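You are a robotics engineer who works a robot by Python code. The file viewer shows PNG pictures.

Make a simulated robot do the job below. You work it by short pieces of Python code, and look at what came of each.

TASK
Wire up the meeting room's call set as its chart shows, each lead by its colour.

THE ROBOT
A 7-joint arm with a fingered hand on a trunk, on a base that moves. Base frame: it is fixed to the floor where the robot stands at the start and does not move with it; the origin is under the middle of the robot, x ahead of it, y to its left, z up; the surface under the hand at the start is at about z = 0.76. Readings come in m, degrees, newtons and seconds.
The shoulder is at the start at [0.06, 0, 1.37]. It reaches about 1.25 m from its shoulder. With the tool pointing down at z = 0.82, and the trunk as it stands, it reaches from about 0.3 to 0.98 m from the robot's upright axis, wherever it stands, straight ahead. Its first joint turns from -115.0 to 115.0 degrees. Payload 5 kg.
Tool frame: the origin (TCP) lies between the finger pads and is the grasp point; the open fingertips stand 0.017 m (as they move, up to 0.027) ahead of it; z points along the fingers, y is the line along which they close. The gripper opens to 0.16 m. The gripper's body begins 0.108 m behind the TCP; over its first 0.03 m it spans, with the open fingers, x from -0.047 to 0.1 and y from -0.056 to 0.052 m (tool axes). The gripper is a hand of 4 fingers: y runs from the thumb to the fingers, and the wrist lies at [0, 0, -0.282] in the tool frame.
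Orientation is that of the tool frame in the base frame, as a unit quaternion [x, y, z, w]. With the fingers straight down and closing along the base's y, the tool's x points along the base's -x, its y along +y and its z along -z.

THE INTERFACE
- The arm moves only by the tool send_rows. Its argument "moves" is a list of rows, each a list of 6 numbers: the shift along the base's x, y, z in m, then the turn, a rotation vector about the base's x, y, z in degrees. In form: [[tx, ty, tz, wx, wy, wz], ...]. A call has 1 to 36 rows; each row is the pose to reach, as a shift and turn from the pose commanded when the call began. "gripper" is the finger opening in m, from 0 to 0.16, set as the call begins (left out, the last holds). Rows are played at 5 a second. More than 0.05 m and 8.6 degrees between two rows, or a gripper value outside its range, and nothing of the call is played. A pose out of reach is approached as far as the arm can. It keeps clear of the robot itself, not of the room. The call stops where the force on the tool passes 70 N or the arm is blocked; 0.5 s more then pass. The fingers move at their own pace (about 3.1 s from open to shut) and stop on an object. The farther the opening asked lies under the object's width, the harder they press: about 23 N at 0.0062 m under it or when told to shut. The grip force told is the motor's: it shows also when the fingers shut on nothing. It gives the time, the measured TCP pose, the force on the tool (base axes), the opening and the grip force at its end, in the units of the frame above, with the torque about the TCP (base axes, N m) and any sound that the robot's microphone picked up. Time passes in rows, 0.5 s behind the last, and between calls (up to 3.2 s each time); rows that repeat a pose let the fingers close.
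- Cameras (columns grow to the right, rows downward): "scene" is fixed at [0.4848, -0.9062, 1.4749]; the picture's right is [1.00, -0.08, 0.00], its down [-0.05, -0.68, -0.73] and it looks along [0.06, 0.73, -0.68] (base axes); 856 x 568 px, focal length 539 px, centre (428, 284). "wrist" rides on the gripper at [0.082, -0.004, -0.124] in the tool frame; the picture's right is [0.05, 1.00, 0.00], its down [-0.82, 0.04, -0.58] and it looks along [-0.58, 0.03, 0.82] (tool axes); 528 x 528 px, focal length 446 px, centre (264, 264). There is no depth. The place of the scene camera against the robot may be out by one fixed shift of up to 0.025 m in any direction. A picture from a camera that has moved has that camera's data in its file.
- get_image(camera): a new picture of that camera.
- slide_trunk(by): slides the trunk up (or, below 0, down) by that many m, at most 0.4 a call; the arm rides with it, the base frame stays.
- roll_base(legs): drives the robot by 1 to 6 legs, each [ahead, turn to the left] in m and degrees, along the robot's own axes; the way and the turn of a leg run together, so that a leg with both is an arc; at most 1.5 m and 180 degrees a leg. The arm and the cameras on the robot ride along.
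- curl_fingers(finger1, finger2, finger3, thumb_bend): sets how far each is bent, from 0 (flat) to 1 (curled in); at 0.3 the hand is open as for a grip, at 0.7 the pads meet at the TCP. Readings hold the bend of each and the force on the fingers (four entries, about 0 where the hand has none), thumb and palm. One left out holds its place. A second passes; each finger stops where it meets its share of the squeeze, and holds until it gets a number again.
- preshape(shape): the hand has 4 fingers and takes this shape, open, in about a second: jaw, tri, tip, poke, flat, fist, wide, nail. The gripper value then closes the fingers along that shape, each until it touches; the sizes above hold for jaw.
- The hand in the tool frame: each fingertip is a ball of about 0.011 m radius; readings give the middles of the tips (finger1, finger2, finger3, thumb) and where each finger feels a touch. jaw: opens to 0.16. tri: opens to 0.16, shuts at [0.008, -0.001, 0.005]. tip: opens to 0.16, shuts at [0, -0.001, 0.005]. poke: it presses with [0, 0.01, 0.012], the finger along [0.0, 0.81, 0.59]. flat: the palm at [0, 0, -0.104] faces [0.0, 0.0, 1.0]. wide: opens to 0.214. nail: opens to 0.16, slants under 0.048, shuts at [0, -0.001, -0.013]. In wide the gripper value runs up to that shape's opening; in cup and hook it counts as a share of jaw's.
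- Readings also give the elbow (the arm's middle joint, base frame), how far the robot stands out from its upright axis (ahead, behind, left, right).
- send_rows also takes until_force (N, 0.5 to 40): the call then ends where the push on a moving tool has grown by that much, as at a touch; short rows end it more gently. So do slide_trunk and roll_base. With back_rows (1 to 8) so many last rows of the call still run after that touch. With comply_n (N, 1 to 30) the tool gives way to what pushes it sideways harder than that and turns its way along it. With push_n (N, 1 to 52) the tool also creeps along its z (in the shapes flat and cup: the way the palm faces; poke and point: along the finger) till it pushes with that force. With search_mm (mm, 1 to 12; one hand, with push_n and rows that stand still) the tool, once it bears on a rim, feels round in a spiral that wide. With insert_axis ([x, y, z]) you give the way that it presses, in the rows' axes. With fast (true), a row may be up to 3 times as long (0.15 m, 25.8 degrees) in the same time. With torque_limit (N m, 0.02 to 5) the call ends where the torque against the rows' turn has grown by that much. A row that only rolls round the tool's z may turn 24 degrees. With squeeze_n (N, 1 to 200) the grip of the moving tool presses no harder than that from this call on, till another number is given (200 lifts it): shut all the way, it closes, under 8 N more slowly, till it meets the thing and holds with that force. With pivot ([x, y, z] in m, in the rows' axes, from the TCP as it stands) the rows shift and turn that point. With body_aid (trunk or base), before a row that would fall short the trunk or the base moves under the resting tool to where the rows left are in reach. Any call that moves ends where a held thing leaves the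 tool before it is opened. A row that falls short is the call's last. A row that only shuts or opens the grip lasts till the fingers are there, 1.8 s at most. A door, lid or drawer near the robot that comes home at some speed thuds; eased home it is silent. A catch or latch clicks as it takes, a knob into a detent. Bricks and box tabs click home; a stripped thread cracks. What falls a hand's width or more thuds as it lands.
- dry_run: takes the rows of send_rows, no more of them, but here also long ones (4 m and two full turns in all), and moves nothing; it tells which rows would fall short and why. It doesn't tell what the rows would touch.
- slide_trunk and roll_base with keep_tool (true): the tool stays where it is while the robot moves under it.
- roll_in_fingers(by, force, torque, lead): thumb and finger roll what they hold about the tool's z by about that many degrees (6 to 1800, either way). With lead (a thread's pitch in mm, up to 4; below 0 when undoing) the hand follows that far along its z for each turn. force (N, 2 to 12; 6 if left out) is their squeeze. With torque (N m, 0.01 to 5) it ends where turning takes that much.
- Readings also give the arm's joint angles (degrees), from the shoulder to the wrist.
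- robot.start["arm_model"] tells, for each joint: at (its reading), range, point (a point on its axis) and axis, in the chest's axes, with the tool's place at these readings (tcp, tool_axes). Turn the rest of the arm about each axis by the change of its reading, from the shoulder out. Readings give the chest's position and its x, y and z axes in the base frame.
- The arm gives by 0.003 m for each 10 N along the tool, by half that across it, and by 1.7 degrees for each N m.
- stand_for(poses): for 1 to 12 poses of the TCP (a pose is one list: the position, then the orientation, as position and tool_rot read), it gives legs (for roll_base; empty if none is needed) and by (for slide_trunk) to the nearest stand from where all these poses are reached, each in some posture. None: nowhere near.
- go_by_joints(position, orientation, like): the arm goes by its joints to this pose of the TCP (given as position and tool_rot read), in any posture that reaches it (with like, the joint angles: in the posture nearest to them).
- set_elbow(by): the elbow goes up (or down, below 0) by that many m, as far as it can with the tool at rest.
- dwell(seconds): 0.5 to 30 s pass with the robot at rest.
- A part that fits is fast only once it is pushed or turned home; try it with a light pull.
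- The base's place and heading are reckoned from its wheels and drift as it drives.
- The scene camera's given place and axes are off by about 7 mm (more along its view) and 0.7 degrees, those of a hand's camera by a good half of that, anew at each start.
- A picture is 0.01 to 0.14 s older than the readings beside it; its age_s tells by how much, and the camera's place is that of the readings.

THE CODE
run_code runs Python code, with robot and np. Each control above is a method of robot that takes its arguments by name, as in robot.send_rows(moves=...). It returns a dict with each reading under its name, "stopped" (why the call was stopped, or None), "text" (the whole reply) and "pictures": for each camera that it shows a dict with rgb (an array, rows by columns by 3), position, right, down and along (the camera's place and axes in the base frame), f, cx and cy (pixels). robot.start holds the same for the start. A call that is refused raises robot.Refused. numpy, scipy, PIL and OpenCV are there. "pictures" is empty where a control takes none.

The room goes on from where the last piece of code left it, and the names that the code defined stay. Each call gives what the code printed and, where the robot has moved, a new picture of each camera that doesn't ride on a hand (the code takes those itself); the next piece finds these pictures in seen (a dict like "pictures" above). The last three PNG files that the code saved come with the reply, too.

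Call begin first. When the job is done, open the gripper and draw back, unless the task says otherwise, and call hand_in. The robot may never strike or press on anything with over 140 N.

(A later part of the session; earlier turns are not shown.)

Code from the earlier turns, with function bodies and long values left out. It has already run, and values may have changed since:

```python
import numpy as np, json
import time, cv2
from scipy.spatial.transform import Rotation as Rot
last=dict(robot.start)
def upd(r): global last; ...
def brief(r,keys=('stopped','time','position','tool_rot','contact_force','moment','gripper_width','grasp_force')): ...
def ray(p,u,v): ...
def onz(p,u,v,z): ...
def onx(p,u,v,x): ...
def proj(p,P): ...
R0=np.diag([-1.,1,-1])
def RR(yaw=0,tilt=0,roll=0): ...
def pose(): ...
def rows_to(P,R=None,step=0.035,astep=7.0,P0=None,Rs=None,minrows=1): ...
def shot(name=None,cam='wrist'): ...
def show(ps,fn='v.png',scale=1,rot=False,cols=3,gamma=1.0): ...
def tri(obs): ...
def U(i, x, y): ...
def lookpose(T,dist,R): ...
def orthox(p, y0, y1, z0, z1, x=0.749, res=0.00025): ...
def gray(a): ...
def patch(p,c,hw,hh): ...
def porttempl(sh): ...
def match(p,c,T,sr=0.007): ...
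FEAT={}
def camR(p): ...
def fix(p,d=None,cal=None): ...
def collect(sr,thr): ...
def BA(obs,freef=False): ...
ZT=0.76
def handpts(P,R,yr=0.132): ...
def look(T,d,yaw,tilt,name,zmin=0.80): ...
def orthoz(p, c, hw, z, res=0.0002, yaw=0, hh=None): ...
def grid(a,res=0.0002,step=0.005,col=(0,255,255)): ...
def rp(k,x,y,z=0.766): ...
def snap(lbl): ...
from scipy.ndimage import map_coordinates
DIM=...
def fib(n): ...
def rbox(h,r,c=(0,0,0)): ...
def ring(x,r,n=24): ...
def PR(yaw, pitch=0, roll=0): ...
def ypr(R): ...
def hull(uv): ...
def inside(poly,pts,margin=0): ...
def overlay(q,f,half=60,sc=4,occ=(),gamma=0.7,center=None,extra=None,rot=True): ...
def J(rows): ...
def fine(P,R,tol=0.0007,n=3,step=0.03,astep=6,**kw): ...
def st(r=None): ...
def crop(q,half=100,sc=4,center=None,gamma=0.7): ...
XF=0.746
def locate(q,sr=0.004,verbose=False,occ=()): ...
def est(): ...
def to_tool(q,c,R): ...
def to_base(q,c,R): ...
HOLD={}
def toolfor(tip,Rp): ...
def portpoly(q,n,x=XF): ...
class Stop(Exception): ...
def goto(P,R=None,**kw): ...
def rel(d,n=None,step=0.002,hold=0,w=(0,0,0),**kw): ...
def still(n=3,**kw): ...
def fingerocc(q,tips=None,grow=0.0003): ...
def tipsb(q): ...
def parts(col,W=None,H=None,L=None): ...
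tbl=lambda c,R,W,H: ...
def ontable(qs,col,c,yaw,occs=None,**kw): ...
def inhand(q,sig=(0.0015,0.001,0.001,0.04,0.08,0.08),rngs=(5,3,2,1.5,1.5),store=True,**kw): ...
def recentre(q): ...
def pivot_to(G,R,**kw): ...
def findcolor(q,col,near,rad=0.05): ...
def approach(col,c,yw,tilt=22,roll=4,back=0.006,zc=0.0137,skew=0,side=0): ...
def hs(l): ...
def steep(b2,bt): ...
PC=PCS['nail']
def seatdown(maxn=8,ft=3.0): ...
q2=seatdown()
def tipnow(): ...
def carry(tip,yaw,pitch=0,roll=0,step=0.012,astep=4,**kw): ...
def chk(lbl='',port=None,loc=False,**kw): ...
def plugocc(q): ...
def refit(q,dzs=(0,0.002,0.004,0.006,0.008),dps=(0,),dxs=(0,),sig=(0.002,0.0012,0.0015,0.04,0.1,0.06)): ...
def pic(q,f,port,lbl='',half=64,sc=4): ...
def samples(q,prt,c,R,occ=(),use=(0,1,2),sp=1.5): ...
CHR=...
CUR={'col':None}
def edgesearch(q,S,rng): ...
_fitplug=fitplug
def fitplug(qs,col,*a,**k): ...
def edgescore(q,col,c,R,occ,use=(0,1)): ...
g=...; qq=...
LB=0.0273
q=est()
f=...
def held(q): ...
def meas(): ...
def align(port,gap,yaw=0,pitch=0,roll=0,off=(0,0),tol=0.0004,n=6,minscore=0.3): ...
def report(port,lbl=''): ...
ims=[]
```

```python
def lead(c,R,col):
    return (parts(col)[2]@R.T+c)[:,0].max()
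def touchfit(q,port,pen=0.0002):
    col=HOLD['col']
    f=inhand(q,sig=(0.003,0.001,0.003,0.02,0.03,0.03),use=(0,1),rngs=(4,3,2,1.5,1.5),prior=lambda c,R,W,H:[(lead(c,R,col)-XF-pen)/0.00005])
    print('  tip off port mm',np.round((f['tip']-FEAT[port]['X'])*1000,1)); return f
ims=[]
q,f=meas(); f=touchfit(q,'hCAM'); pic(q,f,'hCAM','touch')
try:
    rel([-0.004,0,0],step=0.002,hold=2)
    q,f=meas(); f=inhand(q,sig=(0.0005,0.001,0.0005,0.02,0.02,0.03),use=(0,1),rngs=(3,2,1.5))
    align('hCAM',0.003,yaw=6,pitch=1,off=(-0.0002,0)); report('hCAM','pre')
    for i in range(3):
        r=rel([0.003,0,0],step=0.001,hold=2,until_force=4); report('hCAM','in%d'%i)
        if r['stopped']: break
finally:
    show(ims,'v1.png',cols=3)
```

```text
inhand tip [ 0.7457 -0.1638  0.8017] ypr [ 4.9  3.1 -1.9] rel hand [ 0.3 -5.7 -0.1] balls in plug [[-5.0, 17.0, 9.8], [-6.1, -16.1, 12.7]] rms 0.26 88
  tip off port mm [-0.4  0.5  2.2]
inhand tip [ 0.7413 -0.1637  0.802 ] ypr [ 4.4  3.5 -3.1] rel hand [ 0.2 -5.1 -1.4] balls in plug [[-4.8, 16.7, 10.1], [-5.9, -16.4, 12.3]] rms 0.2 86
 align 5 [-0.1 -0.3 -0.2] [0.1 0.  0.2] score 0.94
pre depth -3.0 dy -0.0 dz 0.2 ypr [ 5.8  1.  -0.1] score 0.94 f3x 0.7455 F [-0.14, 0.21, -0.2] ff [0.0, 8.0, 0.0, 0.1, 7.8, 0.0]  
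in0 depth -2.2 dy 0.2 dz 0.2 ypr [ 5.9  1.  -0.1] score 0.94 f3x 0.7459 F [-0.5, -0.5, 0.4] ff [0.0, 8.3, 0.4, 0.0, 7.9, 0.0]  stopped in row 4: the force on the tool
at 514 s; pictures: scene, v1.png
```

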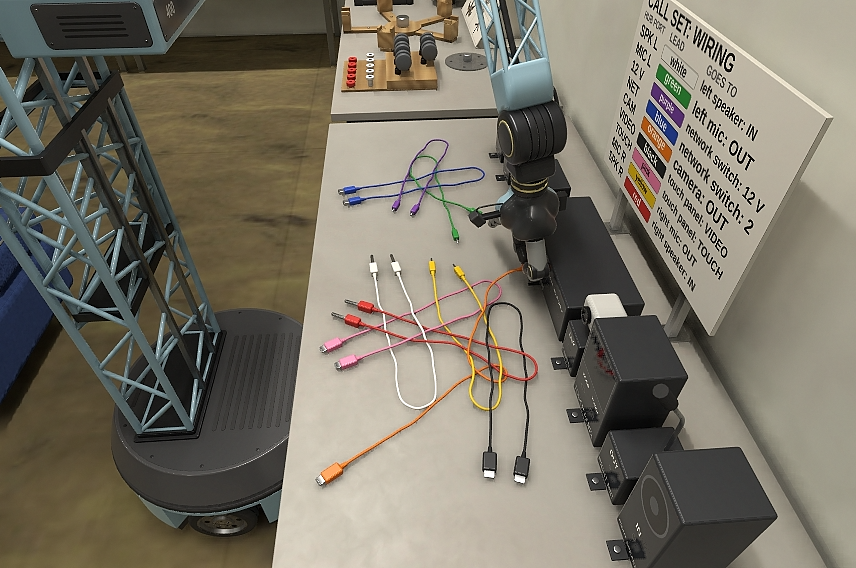

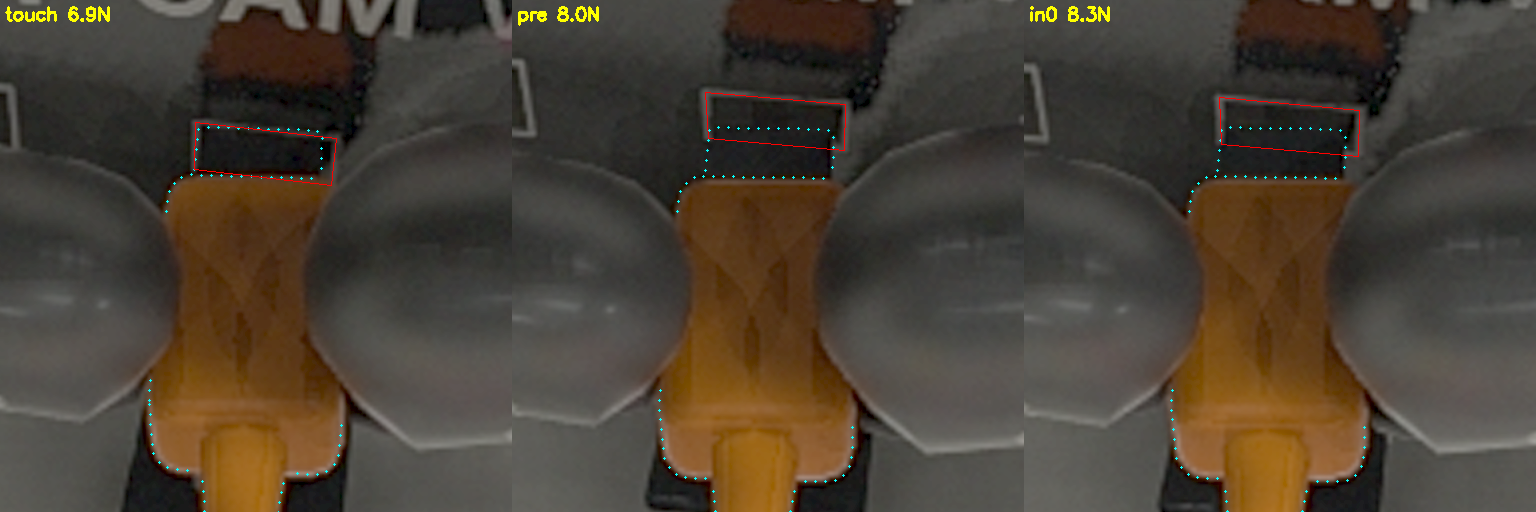

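```python
ims=[]
try:
    rel([-0.004,0,0],step=0.002)
    q,f=align('hCAM',0.006,yaw=10,pitch=1,off=(0,0.008),n=3,tol=0.001); report('hCAM','pre')
    for i in range(10):
        r=rel([0.0008,0,0],n=1,hold=4); q,f=meas(); print(round((lead(f['c'],f['R'],'org')-XF)*1000,1),r['mean force'],r['finger forces'],round(f['score'],2))
        if r['mean force'][0]<-1.0: break
    f=touchfit(q,'hCAM',pen=0.0001); pic(q,f,'hCAM','touch')
    rel([-0.003,0,0],step=0.002,hold=2)
finally:
    show(ims,'v1.png',cols=3)
```

```text
align 1 [-0.6  0.1 -0.5] [0.1 0.1 0.1] score 0.94
pre depth -5.4 dy -0.1 dz 8.6 ypr [ 9.9  1.1 -0.1] score 0.94 f3x 0.7350 F [0.04, 0.11, 0.13] ff [0.1, 8.2, 0.0, 0.1, 7.9, 0.1]  
-4.5 [-0.2, -0.43, 0.09] [0.0, 8.1, 0.1, 0.1, 7.9, 0.0] 0.94
-4.5 [-0.27, -0.25, -0.16] [0.0, 8.1, 0.0, 0.1, 8.0, 0.0] 0.94
-3.3 [-0.13, -0.21, 0.23] [0.0, 8.1, 0.0, 0.0, 8.0, 0.0] 0.94
-2.9 [0.16, -0.01, -0.01] [0.0, 8.1, 0.0, 0.0, 7.9, 0.1] 0.94
-2.8 [-0.45, 0.0, -0.1] [0.0, 8.1, 0.1, 0.0, 8.0, 0.1] 0.94
-2.6 [-2.72, 0.09, 0.44] [0.1, 8.4, 0.1, 0.0, 7.8, 0.0] 0.94
inhand tip [ 0.7451 -0.1649  0.8062] ypr [ 9.7  5.7 -1.5] rel hand [ 0.2 -0.4 -2.8] balls in plug [[-6.5, 16.0, 14.7], [-7.3, -17.2, 16.2]] rms 0.25 91
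  tip off port mm [-1.  -0.6  6.7]
at 524 s; pictures: scene, v1.png
```

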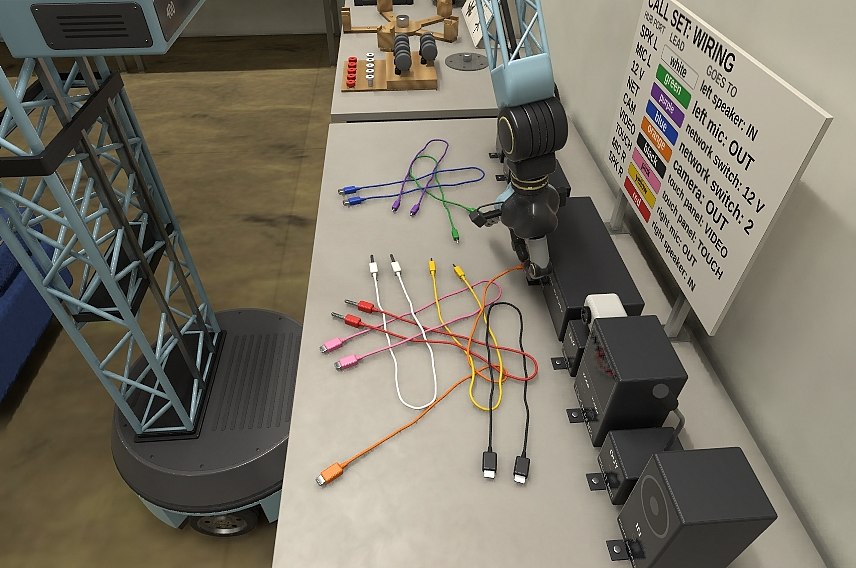

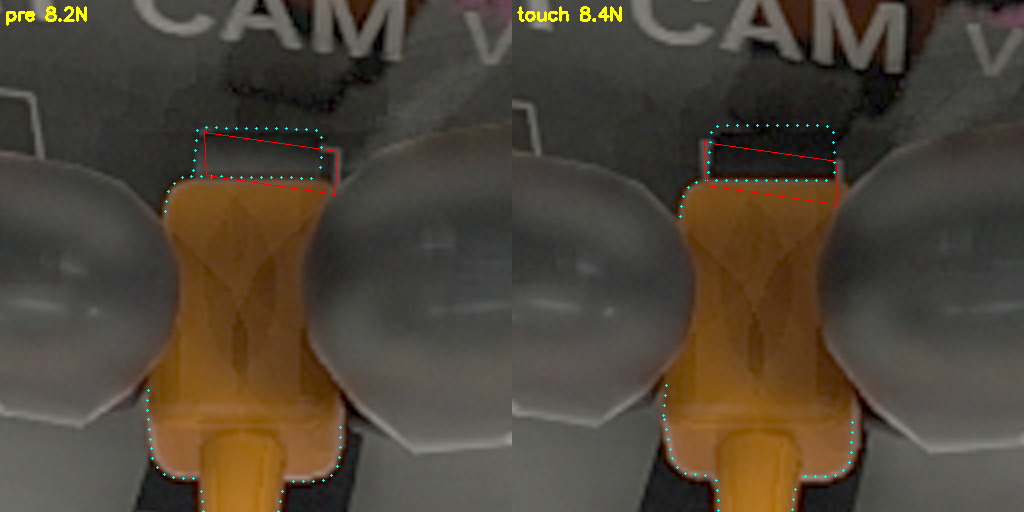

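```python
ims=[]
def feed(port,n,step=0.001,fmax=3.5,every=2):
    for i in range(n):
        r=rel([step,0,0],n=1,hold=3); F=r['mean force']
        q,f=meas(); X=FEAT[port]['X']
        print('depth %.1f dy %.1f dz %.1f'%tuple((f['tip']-[XF,X[1],X[2]])*1000),F,r['finger forces'][1:5],'score %.2f'%f['score'],r.get('heard',''),r['stopped'] or '')
        if np.linalg.norm(F)>fmax or r['stopped'] or f['score']<0.5: break
    pic(q,f,port,'fed'); return q,f
try:
    q,f=align('hCAM',0.003,yaw=8,pitch=1); report('hCAM','pre')
    feed('hCAM',9)
finally:
    show(ims,'v1.png',cols=3)
```

```text
align 5 [-0.4 -0.5  0.3] [-0.  -0.1 -0.5] score 0.94
pre depth -2.6 dy 0.5 dz -0.3 ypr [8.5 0.9 0. ] score 0.93 f3x 0.7390 F [0.32, -0.13, 0.01] ff [0.1, 8.1, 0.0, 0.0, 7.9, 0.0]  
depth -2.5 dy 0.4 dz -0.3 [-0.12, -0.01, -0.32] [8.1, 0.0, 0.0, 8.0] score 0.94  
depth -1.3 dy 0.5 dz -0.8 [-0.25, -0.18, 0.31] [8.1, 0.0, 0.0, 8.1] score 0.93  
depth 0.2 dy 0.3 dz -0.0 [-0.59, 0.07, 0.53] [8.3, 0.0, 0.0, 8.1] score 0.88  
depth 0.9 dy 0.2 dz -0.0 [-1.83, 0.02, 1.05] [8.4, 0.0, 0.0, 8.1] score 0.91  
depth 1.4 dy 0.1 dz 0.1 [-2.59, -0.21, 0.41] [8.4, 0.3, 0.0, 8.0] score 0.91  
depth 2.1 dy 0.1 dz 0.1 [-4.94, 0.42, 1.0] [8.8, 0.7, 0.0, 7.7] score 0.91
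at 534 s; pictures: scene, v1.png
```

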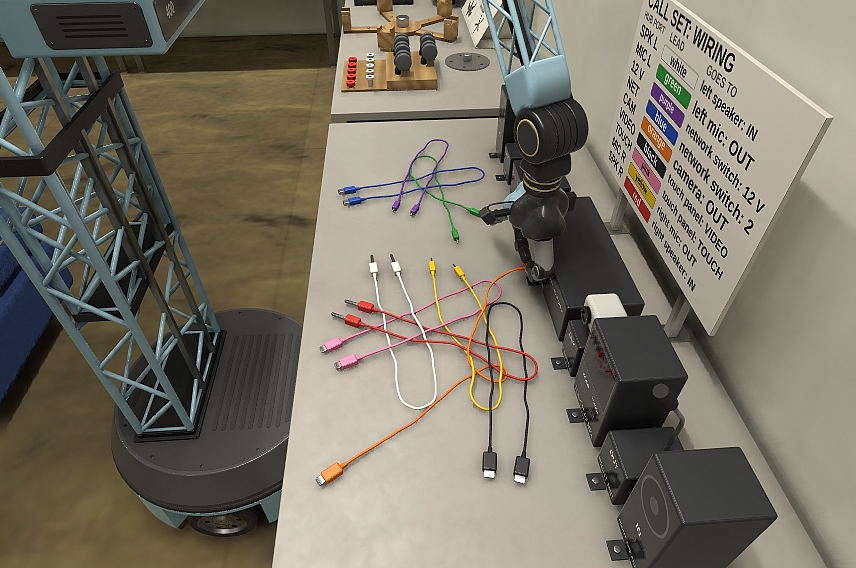

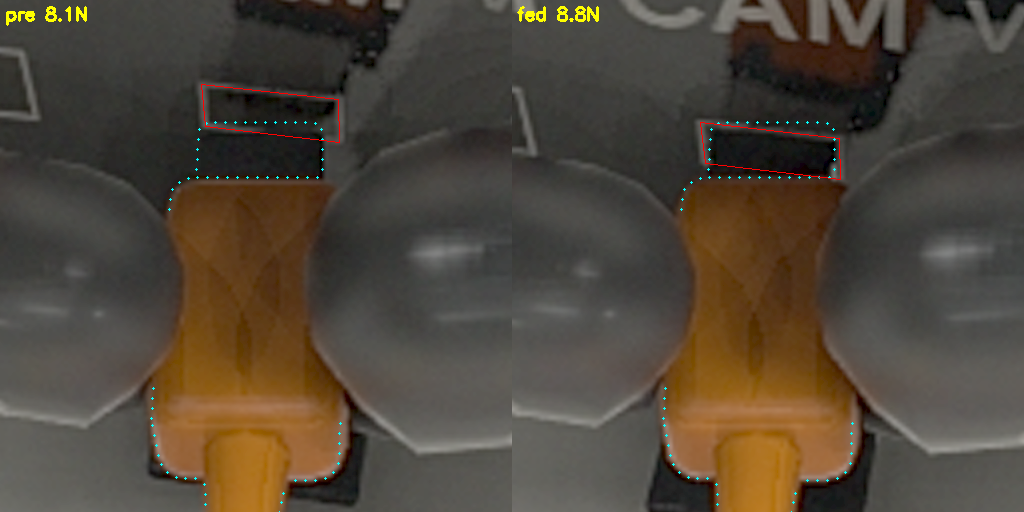

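```python
Ms=[]
for i in range(3):
    r=upd(robot.dwell(seconds=0.5)); Ms.append(r['moment']); print(r['mean force'],r['moment'],r['finger forces'],r['touch'])
q,f=meas(); print(tipsb(q))
sc=shot(cam='scene'); show([q['rgb'][::-1,::-1],cv2.resize(sc['rgb'][170:302,450:582],None,fx=4,fy=4,interpolation=cv2.INTER_CUBIC)],'v1.png',gamma=0.7)
```

```text
[-4.97, 0.42, 0.71] [-0.01, -0.05, 0.06] [0.0, 8.8, 0.7, 0.0, 7.6, 0.1] [None, [-0.001, 0.007, -0.0032], [-0.0415, 0.0897, -0.0384], [0.0018, -0.01, -0.003]]
[-5.42, -0.02, 1.01] [-0.02, -0.04, 0.02] [0.0, 8.7, 0.8, 0.1, 7.7, 0.1] [None, [-0.0012, 0.0071, -0.0035], [-0.0409, 0.0896, -0.0375], [0.001, -0.01, -0.0028]]
[-5.24, 0.2, 0.49] [-0.02, -0.04, 0.1] [0.0, 8.7, 0.7, 0.0, 7.7, 0.0] [None, [-0.0015, 0.0073, -0.004], [-0.0406, 0.0902, -0.0374], [0.0011, -0.0102, -0.0033]]
[[ 0.6701 -0.047   0.8216]
 [ 0.7167 -0.1527  0.8139]
 [ 0.7327 -0.0468  0.8148]
 [ 0.7207 -0.1857  0.8153]]
at 536 s; pictures: scene, v1.png
```

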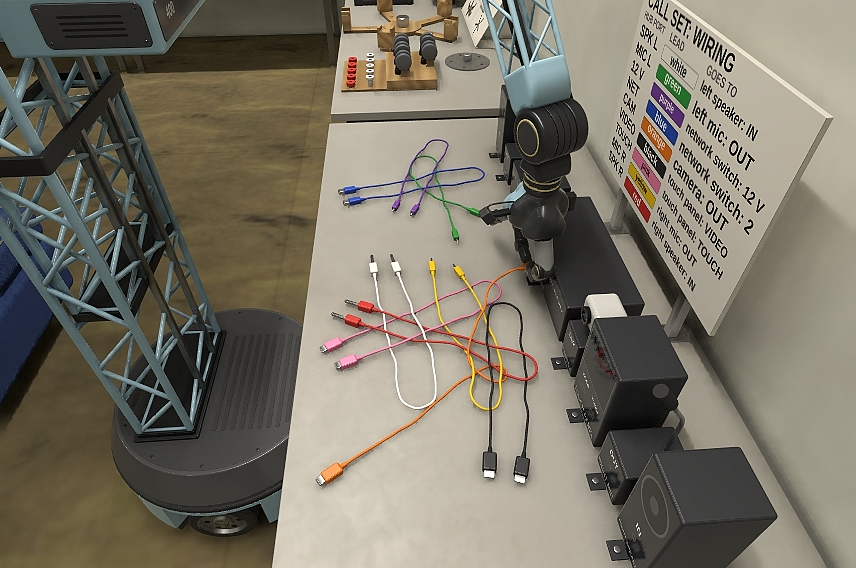

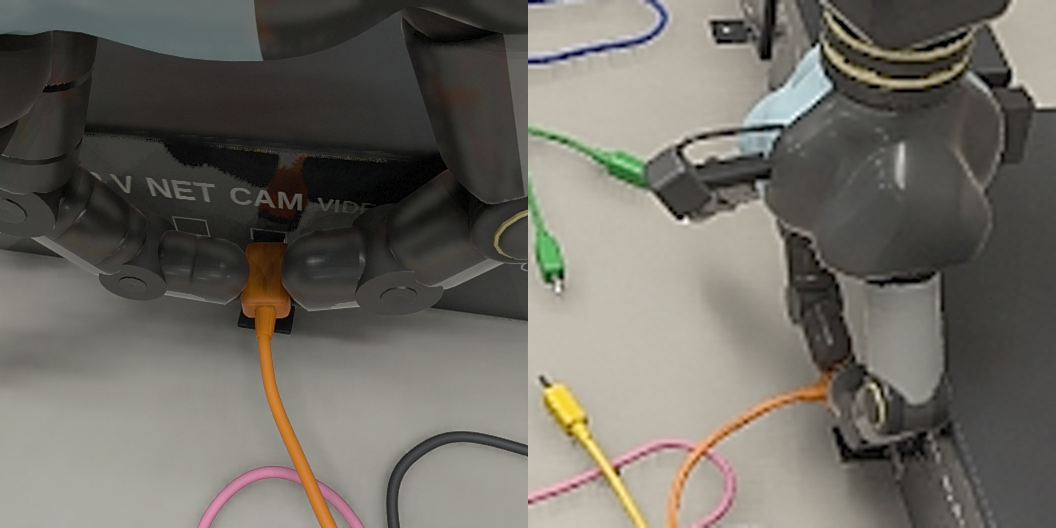

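```python
ims=[]
def feed(port,n,step=0.001,fmax=3.5,ms=0.5,d=None):
    for i in range(n):
        r=rel([step,0,0] if d is None else d,n=1,hold=3); F=r['mean force']
        q,f=meas(); X=FEAT[port]['X']
        print('depth %.1f dy %.1f dz %.1f'%tuple((f['tip']-[XF,X[1],X[2]])*1000),F,'Mz',r['moment'][2],r['finger forces'][1:5],'score %.2f'%f['score'],r.get('heard',''),r['stopped'] or '')
        if np.linalg.norm(F)>fmax or r['stopped'] or f['score']<ms: break
    pic(q,f,port,'fed'); return q,f
feed('hCAM',4,fmax=9,ms=0.6)
show(ims,'v1.png')
```

```text
depth 3.3 dy 0.1 dz -0.2 [-4.94, 0.16, 0.46] Mz 0.02 [8.7, 0.2, 0.0, 7.4] score 0.76  
depth 3.3 dy 0.1 dz -0.2 [-4.66, 0.56, 0.17] Mz 0.06 [8.7, 0.3, 0.1, 7.4] score 0.77  
depth 5.0 dy 0.1 dz -0.2 [-4.3, -0.09, 0.32] Mz 0.19 [7.9, 1.8, 0.0, 6.8] score 0.41
at 539 s; pictures: scene, v1.png
```

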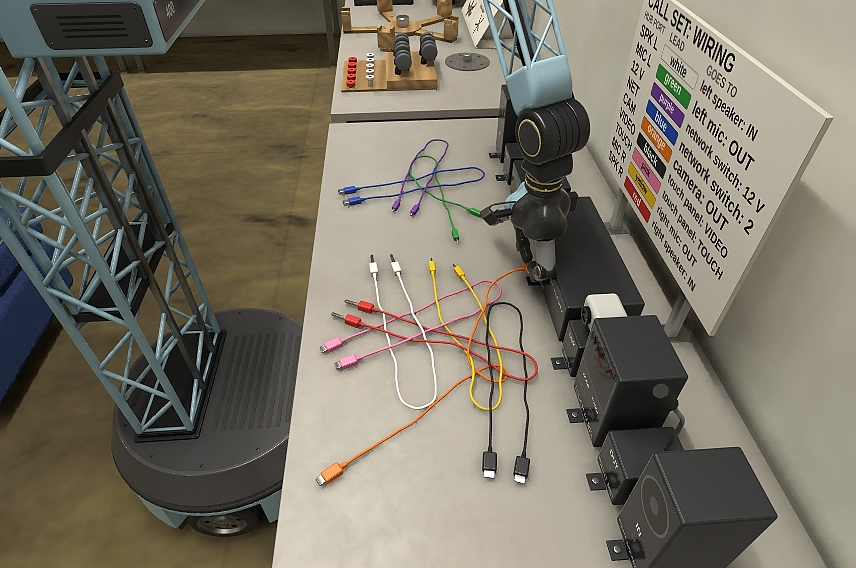

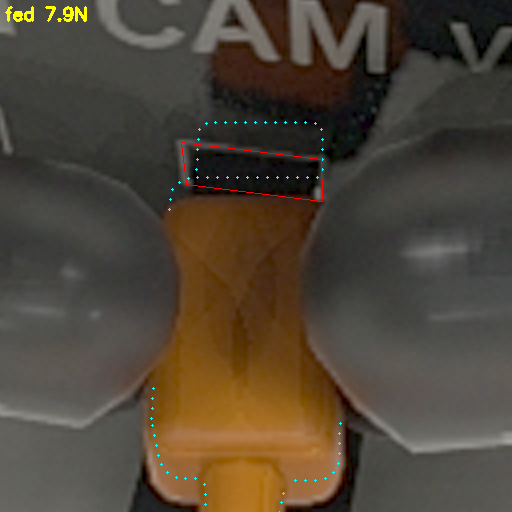

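```python
ims=[]
q,f=meas(); f=refit(q,dzs=(0,),dxs=(0.002,0.003),sig=(0.002,0.001,0.0003,0.02,0.03,0.03)); pic(q,f,'hCAM')
feed('hCAM',6,step=-0.001,fmax=9,ms=0.3)
show(ims,'v1.png')
```

```text
0.94 (0, 0, 0.002) [ 0.726  -0.1679  0.7993] [ 9.1  1.3 -1.3]
0.93 (0, 0, 0.003) [ 0.726  -0.1679  0.7993] [ 9.1  1.2 -1.2]
inhand tip [ 0.7476 -0.1645  0.8005] ypr [ 9.2 -0.2 -1.4] rel hand [ 0.5 -1.6 -4.2] balls in plug [[-3.2, 15.6, 13.3], [-4.3, -17.6, 13.9]] rms 0.22 127
depth 1.6 dy -0.4 dz 0.9 [-2.09, -0.09, -0.51] Mz 0.21 [7.1, 1.9, 0.0, 6.8] score 0.83  
depth 0.7 dy -0.5 dz 0.8 [-0.69, -0.14, -0.02] Mz 0.06 [7.0, 0.7, 0.0, 7.1] score 0.77  
depth 0.0 dy -0.3 dz 0.8 [0.26, -0.02, 0.43] Mz 0.03 [6.9, 0.3, 0.1, 7.1] score 0.77  
depth -1.2 dy -0.4 dz 0.8 [-0.3, -0.51, 0.11] Mz -0.02 [7.0, 0.0, 0.0, 7.1] score 0.76  
depth -1.8 dy -0.1 dz 0.4 [-0.03, -0.03, -0.05] Mz 0.01 [6.8, 0.0, 0.0, 6.9] score 0.77  
depth -2.8 dy -0.1 dz 1.2 [-0.06, -0.01, -0.11] Mz -0.01 [6.9, 0.1, 0.0, 7.0] score 0.78
at 544 s; pictures: scene, v1.png
```

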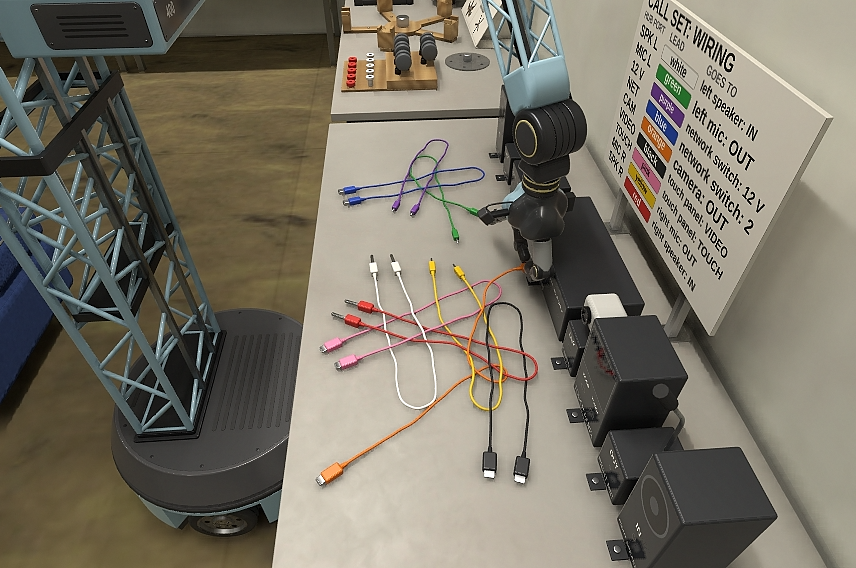

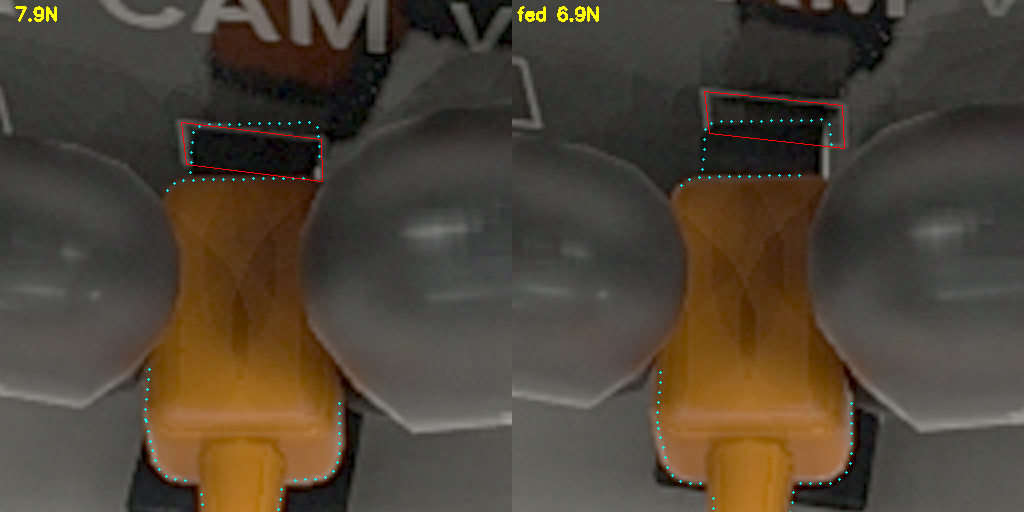

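```python
def laydown(c,yaw,open_to=0.03,up=0.025):
    col=HOLD['col']; H=DIM[col][1]; Lt=LB/2+DIM[col][2][0]
    tip=np.array([c[0],c[1],ZT+H/2])+PR(yaw)[:,0]*Lt
    t,Rp=tipnow(); carry([tip[0],tip[1],max(t[2],ZT+0.03)],yaw,step=0.008,astep=3)
    carry(tip+[0,0,0.012],yaw,step=0.006,hold=1)
    for i in range(4):
        q=est(); f=held(q); h=f['c'][2]-ZT-H/2; ff=last['finger forces']
        if h<0.0015 or last['contact_force'][2]>6.5: break
        rel([0,0,-min(h-0.0005,0.006)],step=0.002,hold=2)
    print('lay h',round(h,4),last['contact_force'])
    still(4,gripper=open_to,squeeze_n=200); rel([0,0,up],step=0.005,hold=2)
rel([-0.025,0,0],step=0.005)
laydown([0.685,-0.115],5)
q=est(); c,yw=findcolor(q,'org',[0.685,-0.115]); yw=(yw+90)%180-90
f=ontable([q],'org',c,yw,[fingerocc(q)]); yw=ypr(f['R'])[0]
show([overlay(q,f,60,4,fingerocc(q)),q['rgb'][::-1,::-1]],'v1.png')
```

```text
lay h 0.0013 [-0.4, 0.1, 0.3]
org [ 0.6764 -0.1076  0.7653] [73.5  0.  -0. ] rms 0.28 202
at 555 s; pictures: scene, v1.png
```

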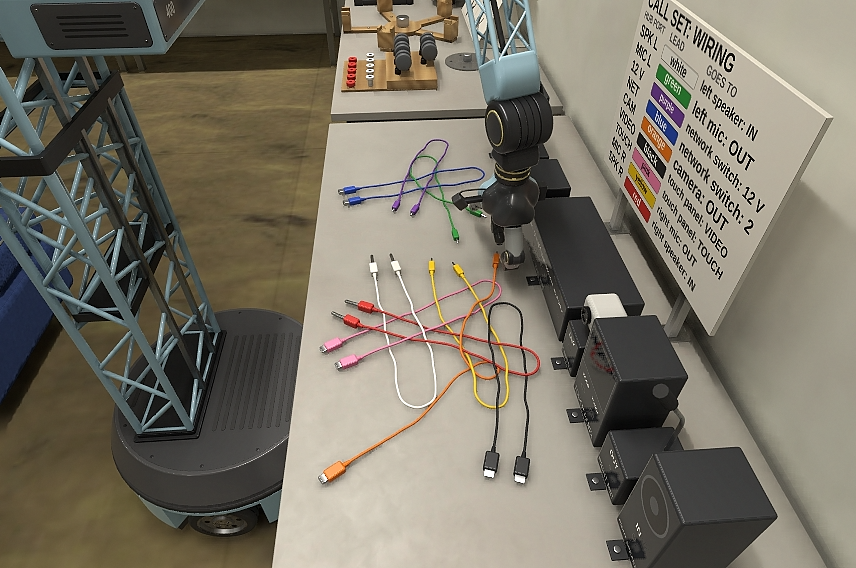

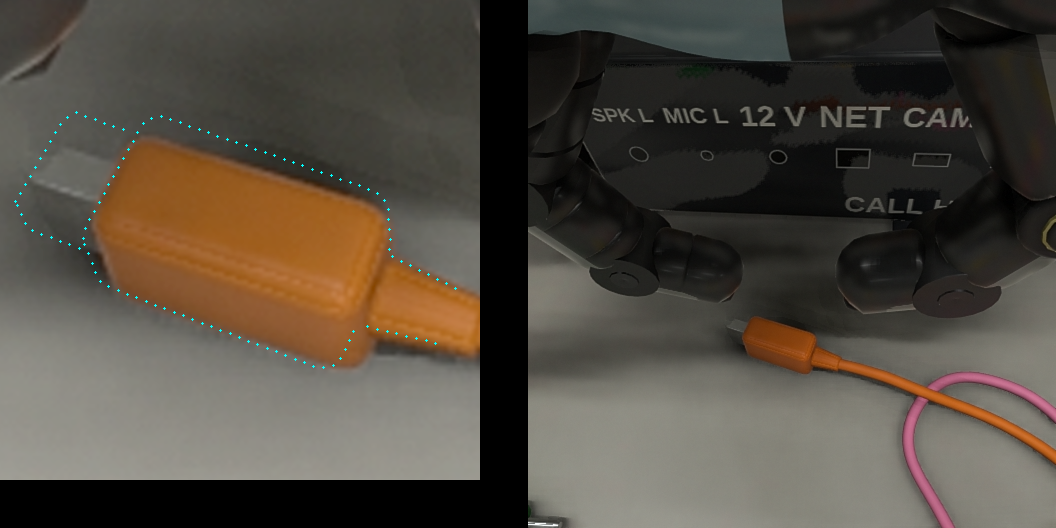

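```python
g=fitplug([q],'org',[0.674,-0.108,ZT+0.0082],PR(73,0,-90),[fingerocc(q)],sig=[0.004,0.0005,0.004,0.005,0.1,0.005],use=(0,1),rngs=(10,8,5,3,2,1.5)); print(g['c'],ypr(g['R']),g['rms'])
ims=[overlay(q,g,60,4,fingerocc(q))]
R=RR(8,22,6); still(4,gripper=0.001,squeeze_n=3)
c=g['c']; nrm=np.array([np.cos(np.radians(-17)),np.sin(np.radians(-17)),0])
S=c-nrm*0.021+[0,-0.004,0]; S[2]=ZT+0.023
pivot_to(S+[0,0,0.02],R,step=0.01); fine(S-R@PC,R,step=0.006); st()
for i in range(3):
    rel(nrm*0.006,step=0.002,hold=1); print(last['contact_force'],last['finger forces']); ims.append(crop(est(),120,2,center=(275,220)))
rel([-0.01,0,0.03],step=0.006,hold=2); q=est(); ims.append(crop(q,120,2,center=(275,160)))
show(ims,'v1.png',cols=3)
```

```text
[ 0.6733 -0.1091  0.7686] [ 76.3005  -0.02   -89.5158] 0.2513449010249897
t 562.7 pos [0.6584, -0.1059, 0.7709] F [-1.19, 0.05, 10.28] w 0.0 gf 3.1 ff [0.2, 0.0, 0.1, 0.1, 14.9, 0.0] tips [0.0004, 0.0074, -0.0118] [0.0001, -0.0118, -0.0165] b [0.14, 0.75, 0.11, 0.87] | touch: [-, -, -, [-0.0053, -0.0081, -0.0069]]
[0.3, -1.1, 0.3] [0.1, 0.0, 0.0, 0.0, 0.0, 0.0]
[0.4, -0.1, 0.0] [0.0, 0.0, 0.1, 0.0, 0.0, 0.1]
[-0.5, -0.6, 0.2] [0.0, 0.1, 0.0, 0.1, 0.0, 0.0]
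at 568 s; pictures: scene, v1.png
```

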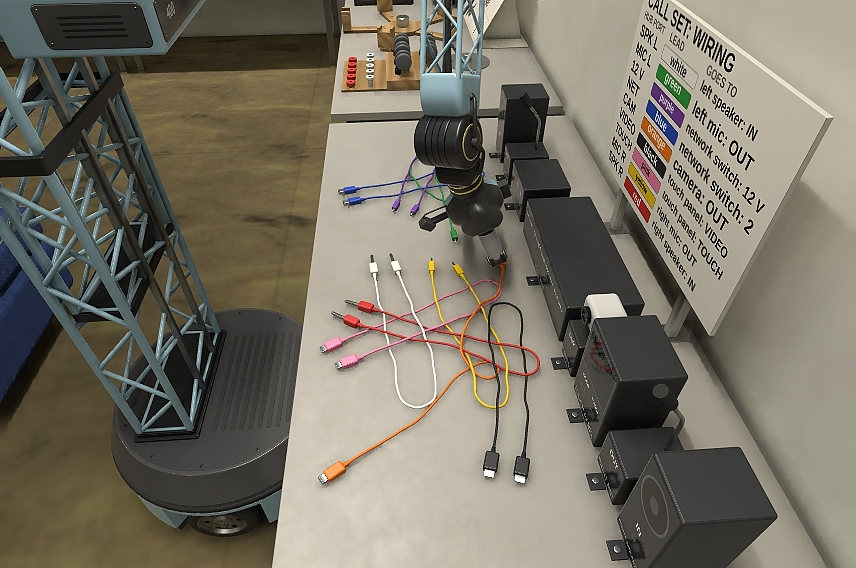

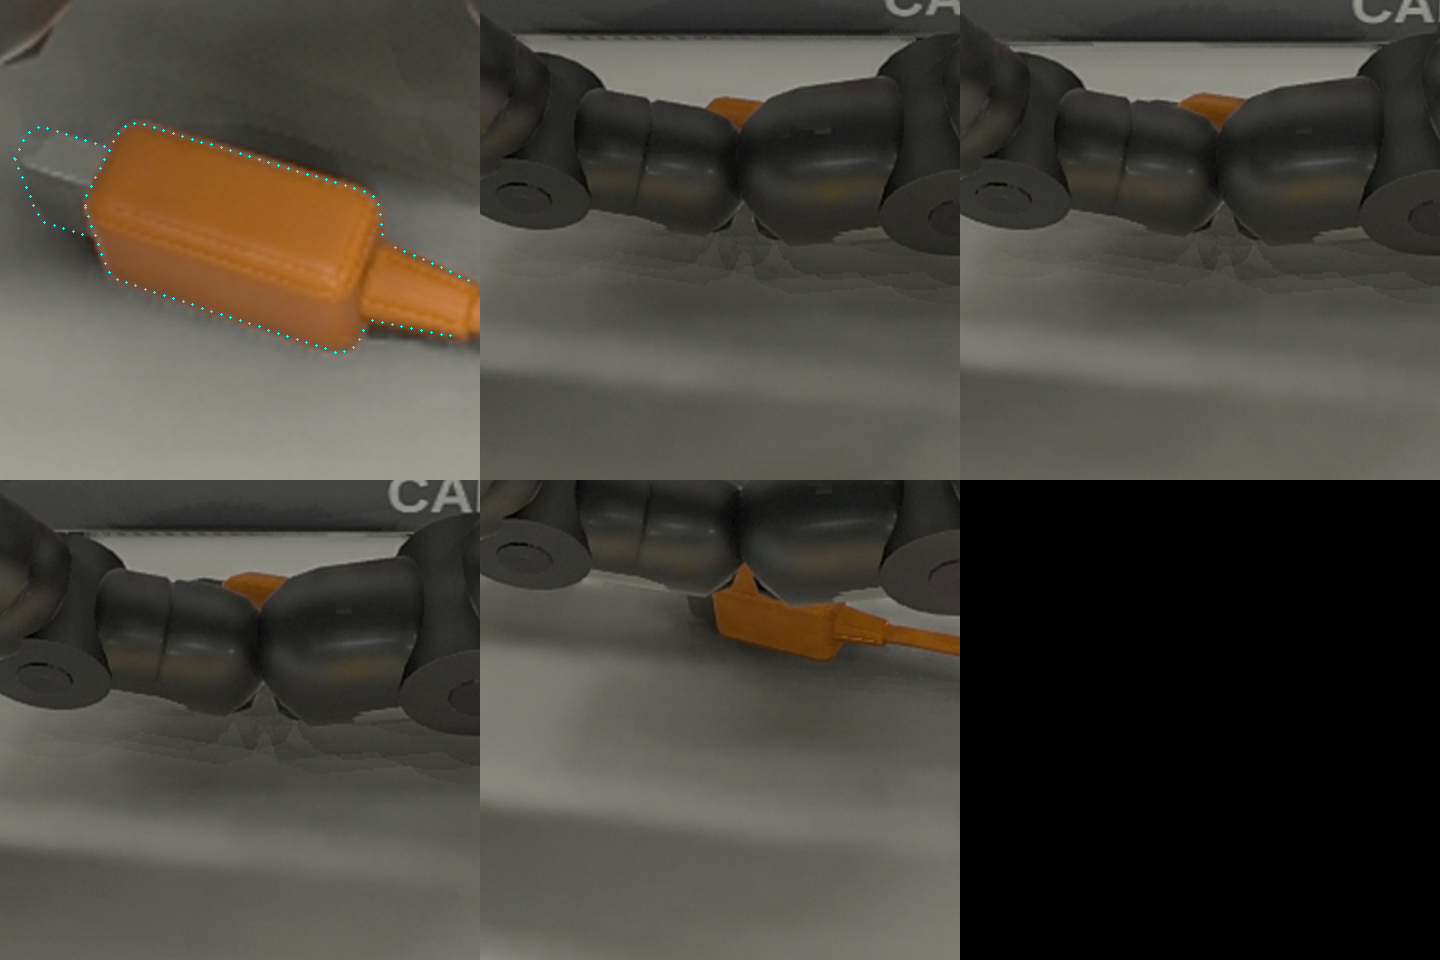

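```python
still(8,gripper=0.08,squeeze_n=200)
goto([0.66,-0.10,0.83],RR(0,0),step=0.015,hold=3); q=est()
goto([0.66,-0.10,0.83],RR(45,10),step=0.015,hold=3); qb=est()
show([q['rgb'][::-1,::-1],qb['rgb'][::-1,::-1]],'v1.png',scale=1.4,gamma=0.8)
```

```text
at 574 s; pictures: scene, v1.png
```

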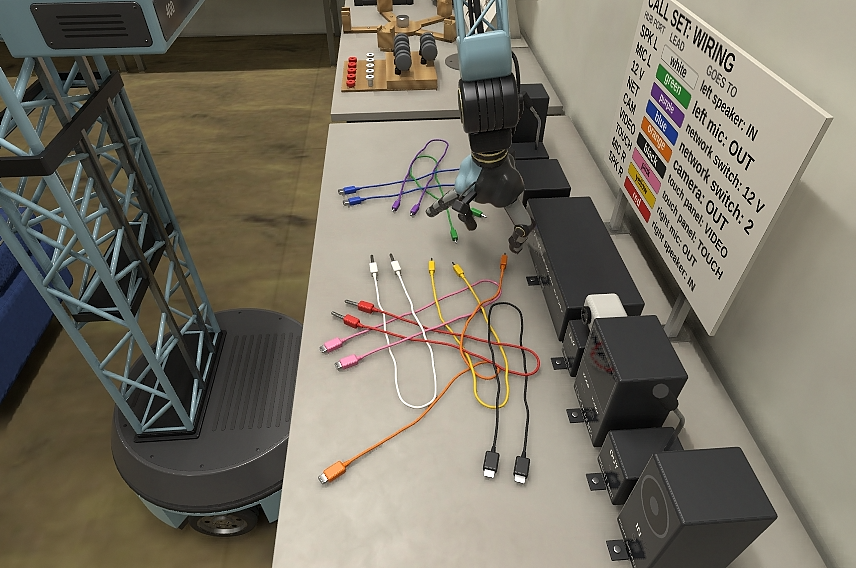

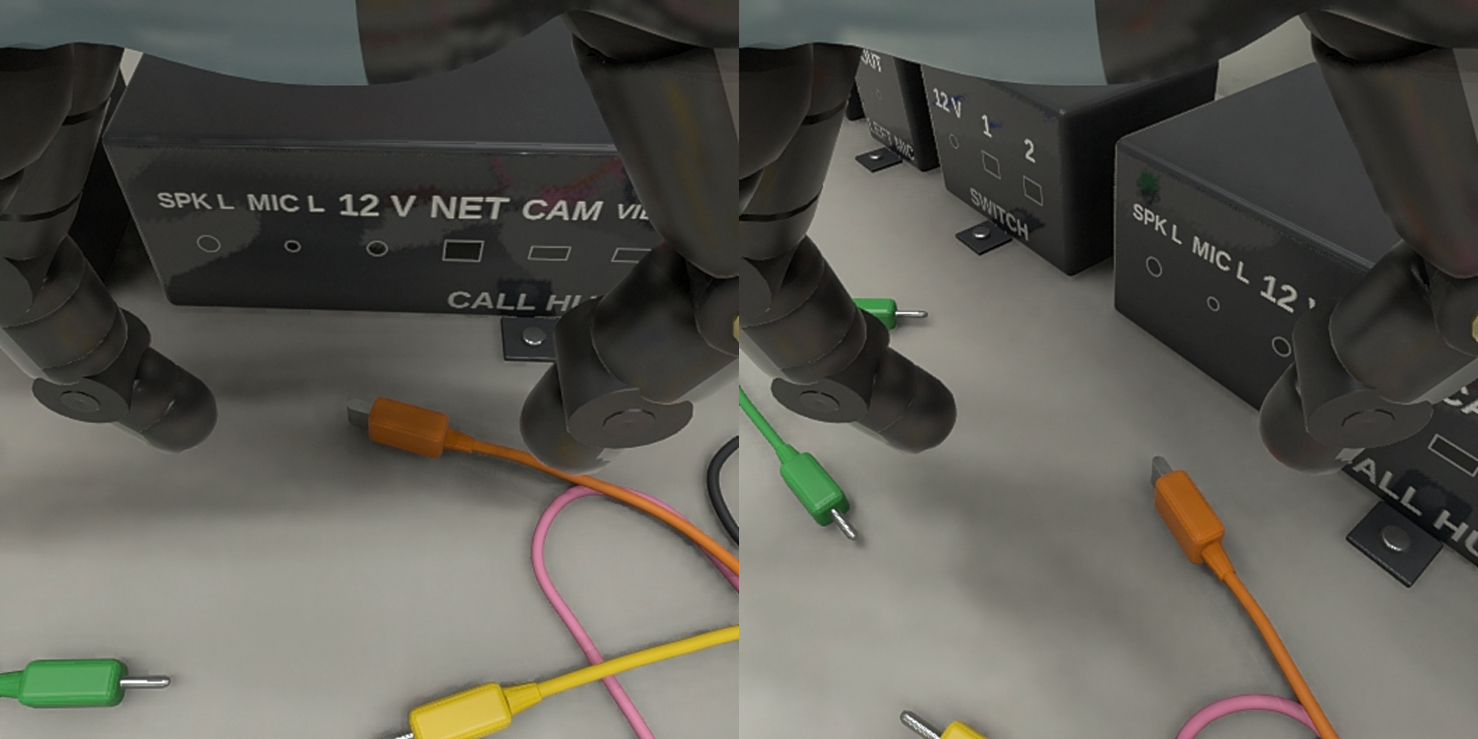

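```python
c,yw=findcolor(q,'org',[0.688,-0.113]); print(c,yw)
g=fitplug([q,qb],'org',[c[0]-0.001,c[1],ZT+0.0082],PR(75,0,-90),[fingerocc(q),fingerocc(qb)],sig=[0.004,0.0005,0.004,0.005,0.1,0.005],use=(0,1),rngs=(10,8,5,3,2,1.5)); print(g['c'],ypr(g['R']),g['rms'])
c=g['c']; ax=g['R'][:,0]; nrm=np.array([ax[1],-ax[0],0])   # toward the hub
R=RR(8,18,4)
goto([0.67,-0.11,0.83],R,step=0.015); still(10,gripper=0.003,squeeze_n=3); print(last['fingertips'])
fb=np.array(last['fingertips'][1])
S=c+nrm*(0.0055+0.011+0.0035)+ax*0.004; S[2]=ZT+0.0155
for nm,pt in [('f3',[-0.03,0.124,-0.015]),('thumb',last['fingertips'][3]),('thumbPIP',[-0.017,-0.075,-0.055])]: print(nm,S+R@(np.array(pt)-fb))
q1=fine(S+[0,0,0.022]-R@fb,R,step=0.008)
r=rel([0,0,-0.022],step=0.002,until_force=2.5); st()
ims=[crop(est(),120,2,center=(275,220))]
pts=[(-0.005,0.0003),(-0.009,0.0025),(-0.013,0.0045),(-0.017,0.006),(-0.021,0.007),(-0.025,0.009),(-0.027,0.02),(-0.02,0.04)]
upd(robot.send_rows(moves=J([np.r_[nrm*a+[0,0,b],0,0,0] for a,b in np.array([np.interp(np.arange(0,7.1,0.5),range(8),np.array(pts)[:,k]) for k in (0,1)]).T]),until_force=6)); st()
still(6,gripper=0.05); q=est(); ims.append(q['rgb'][::-1,::-1]); show(ims,'v1.png')
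```

```text
[ 0.6875 -0.1144] 72.69755440545195
[ 0.6871 -0.1132  0.7684] [ 74.6528  -0.2131 -89.6458] 0.19474519356825565
[[0.0297, 0.1104, -0.0042], [0.0004, 0.0065, -0.0117], [-0.03, 0.1105, -0.0038], [-0.0004, -0.0133, -0.0144]]
f3 [0.7189 0.0044 0.7962]
thumb [ 0.7102 -0.1344  0.7769]
thumbPIP [ 0.7224 -0.1979  0.8163]
t 588.7 pos [0.7122, -0.1185, 0.7654] F [0.0, -0.6, 0.9] w 0.0 gf 2.8 ff [1.5, 0.0, 0.1, 0.0, 0.0, 0.0] tips [0.0004, 0.0065, -0.0117] [-0.0004, -0.0133, -0.0144] b [0.14, 0.75, 0.14, 0.86] | touch: [[0.0333, 0.1096, 0.0044], -, -, -] | stopped in row 11: the force on the tool changed by as much as was asked; the commanded pose now lies on the row's line, as far along as the tool got
t 592.7 pos [0.6939, -0.1144, 0.8052] F [-1.0, 0.1, -0.8] w 0.0 gf 3.4 ff [0.0, 0.1, 0.0, 0.0, 0.0, 0.1] tips [0.0004, 0.0065, -0.0117] [-0.0004, -0.0133, -0.0144] b [0.14, 0.75, 0.14, 0.86] |
at 595 s; pictures: scene, v1.png
```

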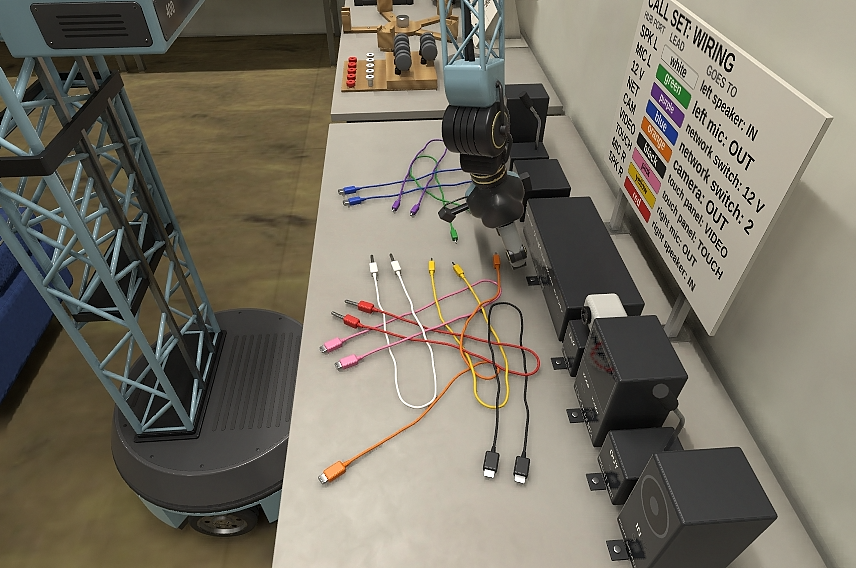

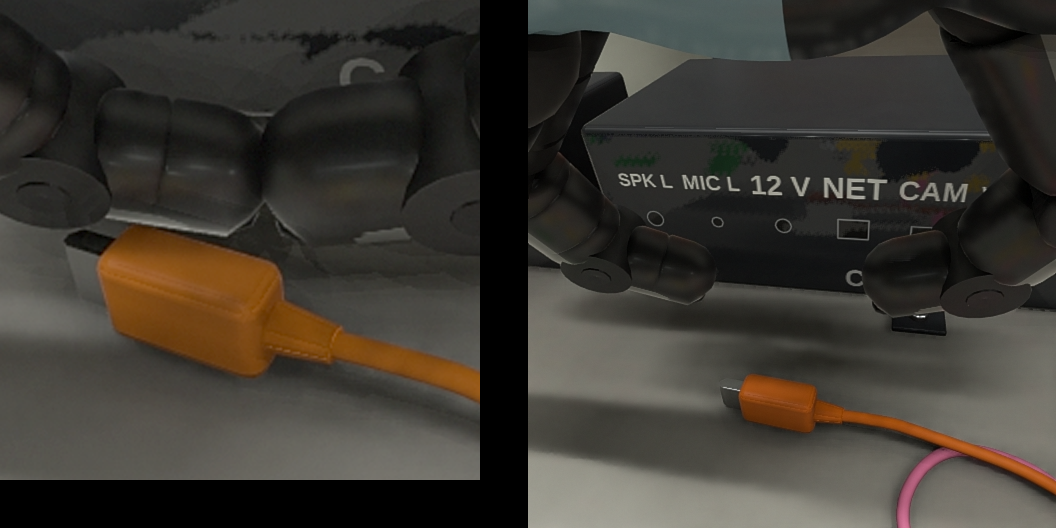

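```python
c,yw=findcolor(q,'org',[0.675,-0.113]); yw=yw%180
f=ontable([q],'org',c,yw,[fingerocc(q)],use=(0,1))
c=f['c']; ax=f['R'][:,0]; nrm=np.array([ax[1],-ax[0],0])
R=RR(5,15,4); still(8,gripper=0.005,squeeze_n=200)
S=c+nrm*(0.008+0.013+0.004)-ax*0.004; S[2]=ZT+0.0165
fine(S+[0,0,0.02]-R@PC,R,step=0.008)
rel([0,0,-0.02],step=0.002,until_force=2.5); st()
rel(-nrm*0.032,step=0.003,until_force=6); st(); rel([0.003,0,0.035],step=0.006)
still(4,gripper=0.025)
goto([0.64,-0.125,0.82],RR(70,15),step=0.012,astep=6,hold=3); q=est()
c,yw=findcolor(q,'org',[0.65,-0.113]); yw=yw%180
f=ontable([q],'org',c,yw,[fingerocc(q)],use=(0,1))
show([overlay(q,f,60,4,fingerocc(q)),q['rgb'][::-1,::-1]],'v1.png'); print(last['joint angles'])
```

```text
org [ 0.6758 -0.112   0.7649] [84.6 -0.   0.1] rms 0.38 170
t 604.3 pos [0.7023, -0.1184, 0.7618] F [-0.5, 0.1, -0.4] w 0.0055 gf 0.0 ff [0.0, 0.0, 0.0, 0.1, 0.0, 0.0] tips [0.0003, 0.0129, -0.0118] [0.0001, -0.0152, -0.0132] b [0.01, 0.73, 0.01, 0.6] | 
t 606.8 pos [0.6702, -0.116, 0.7634] F [0.1, 0.4, -0.5] w 0.0055 gf 0.1 ff [0.0, 0.1, 0.0, 0.0, 0.0, 0.0] tips [0.0003, 0.0129, -0.0118] [0.0001, -0.0152, -0.0132] b [0.01, 0.73, 0.01, 0.6] | 
org [ 0.653  -0.1059  0.7657] [95.  0.  0.] rms 0.31 121
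[1.9, 68.1, -20.4, 105.9, -95.6, -33.7, -71.4]
at 613 s; pictures: scene, v1.png
```

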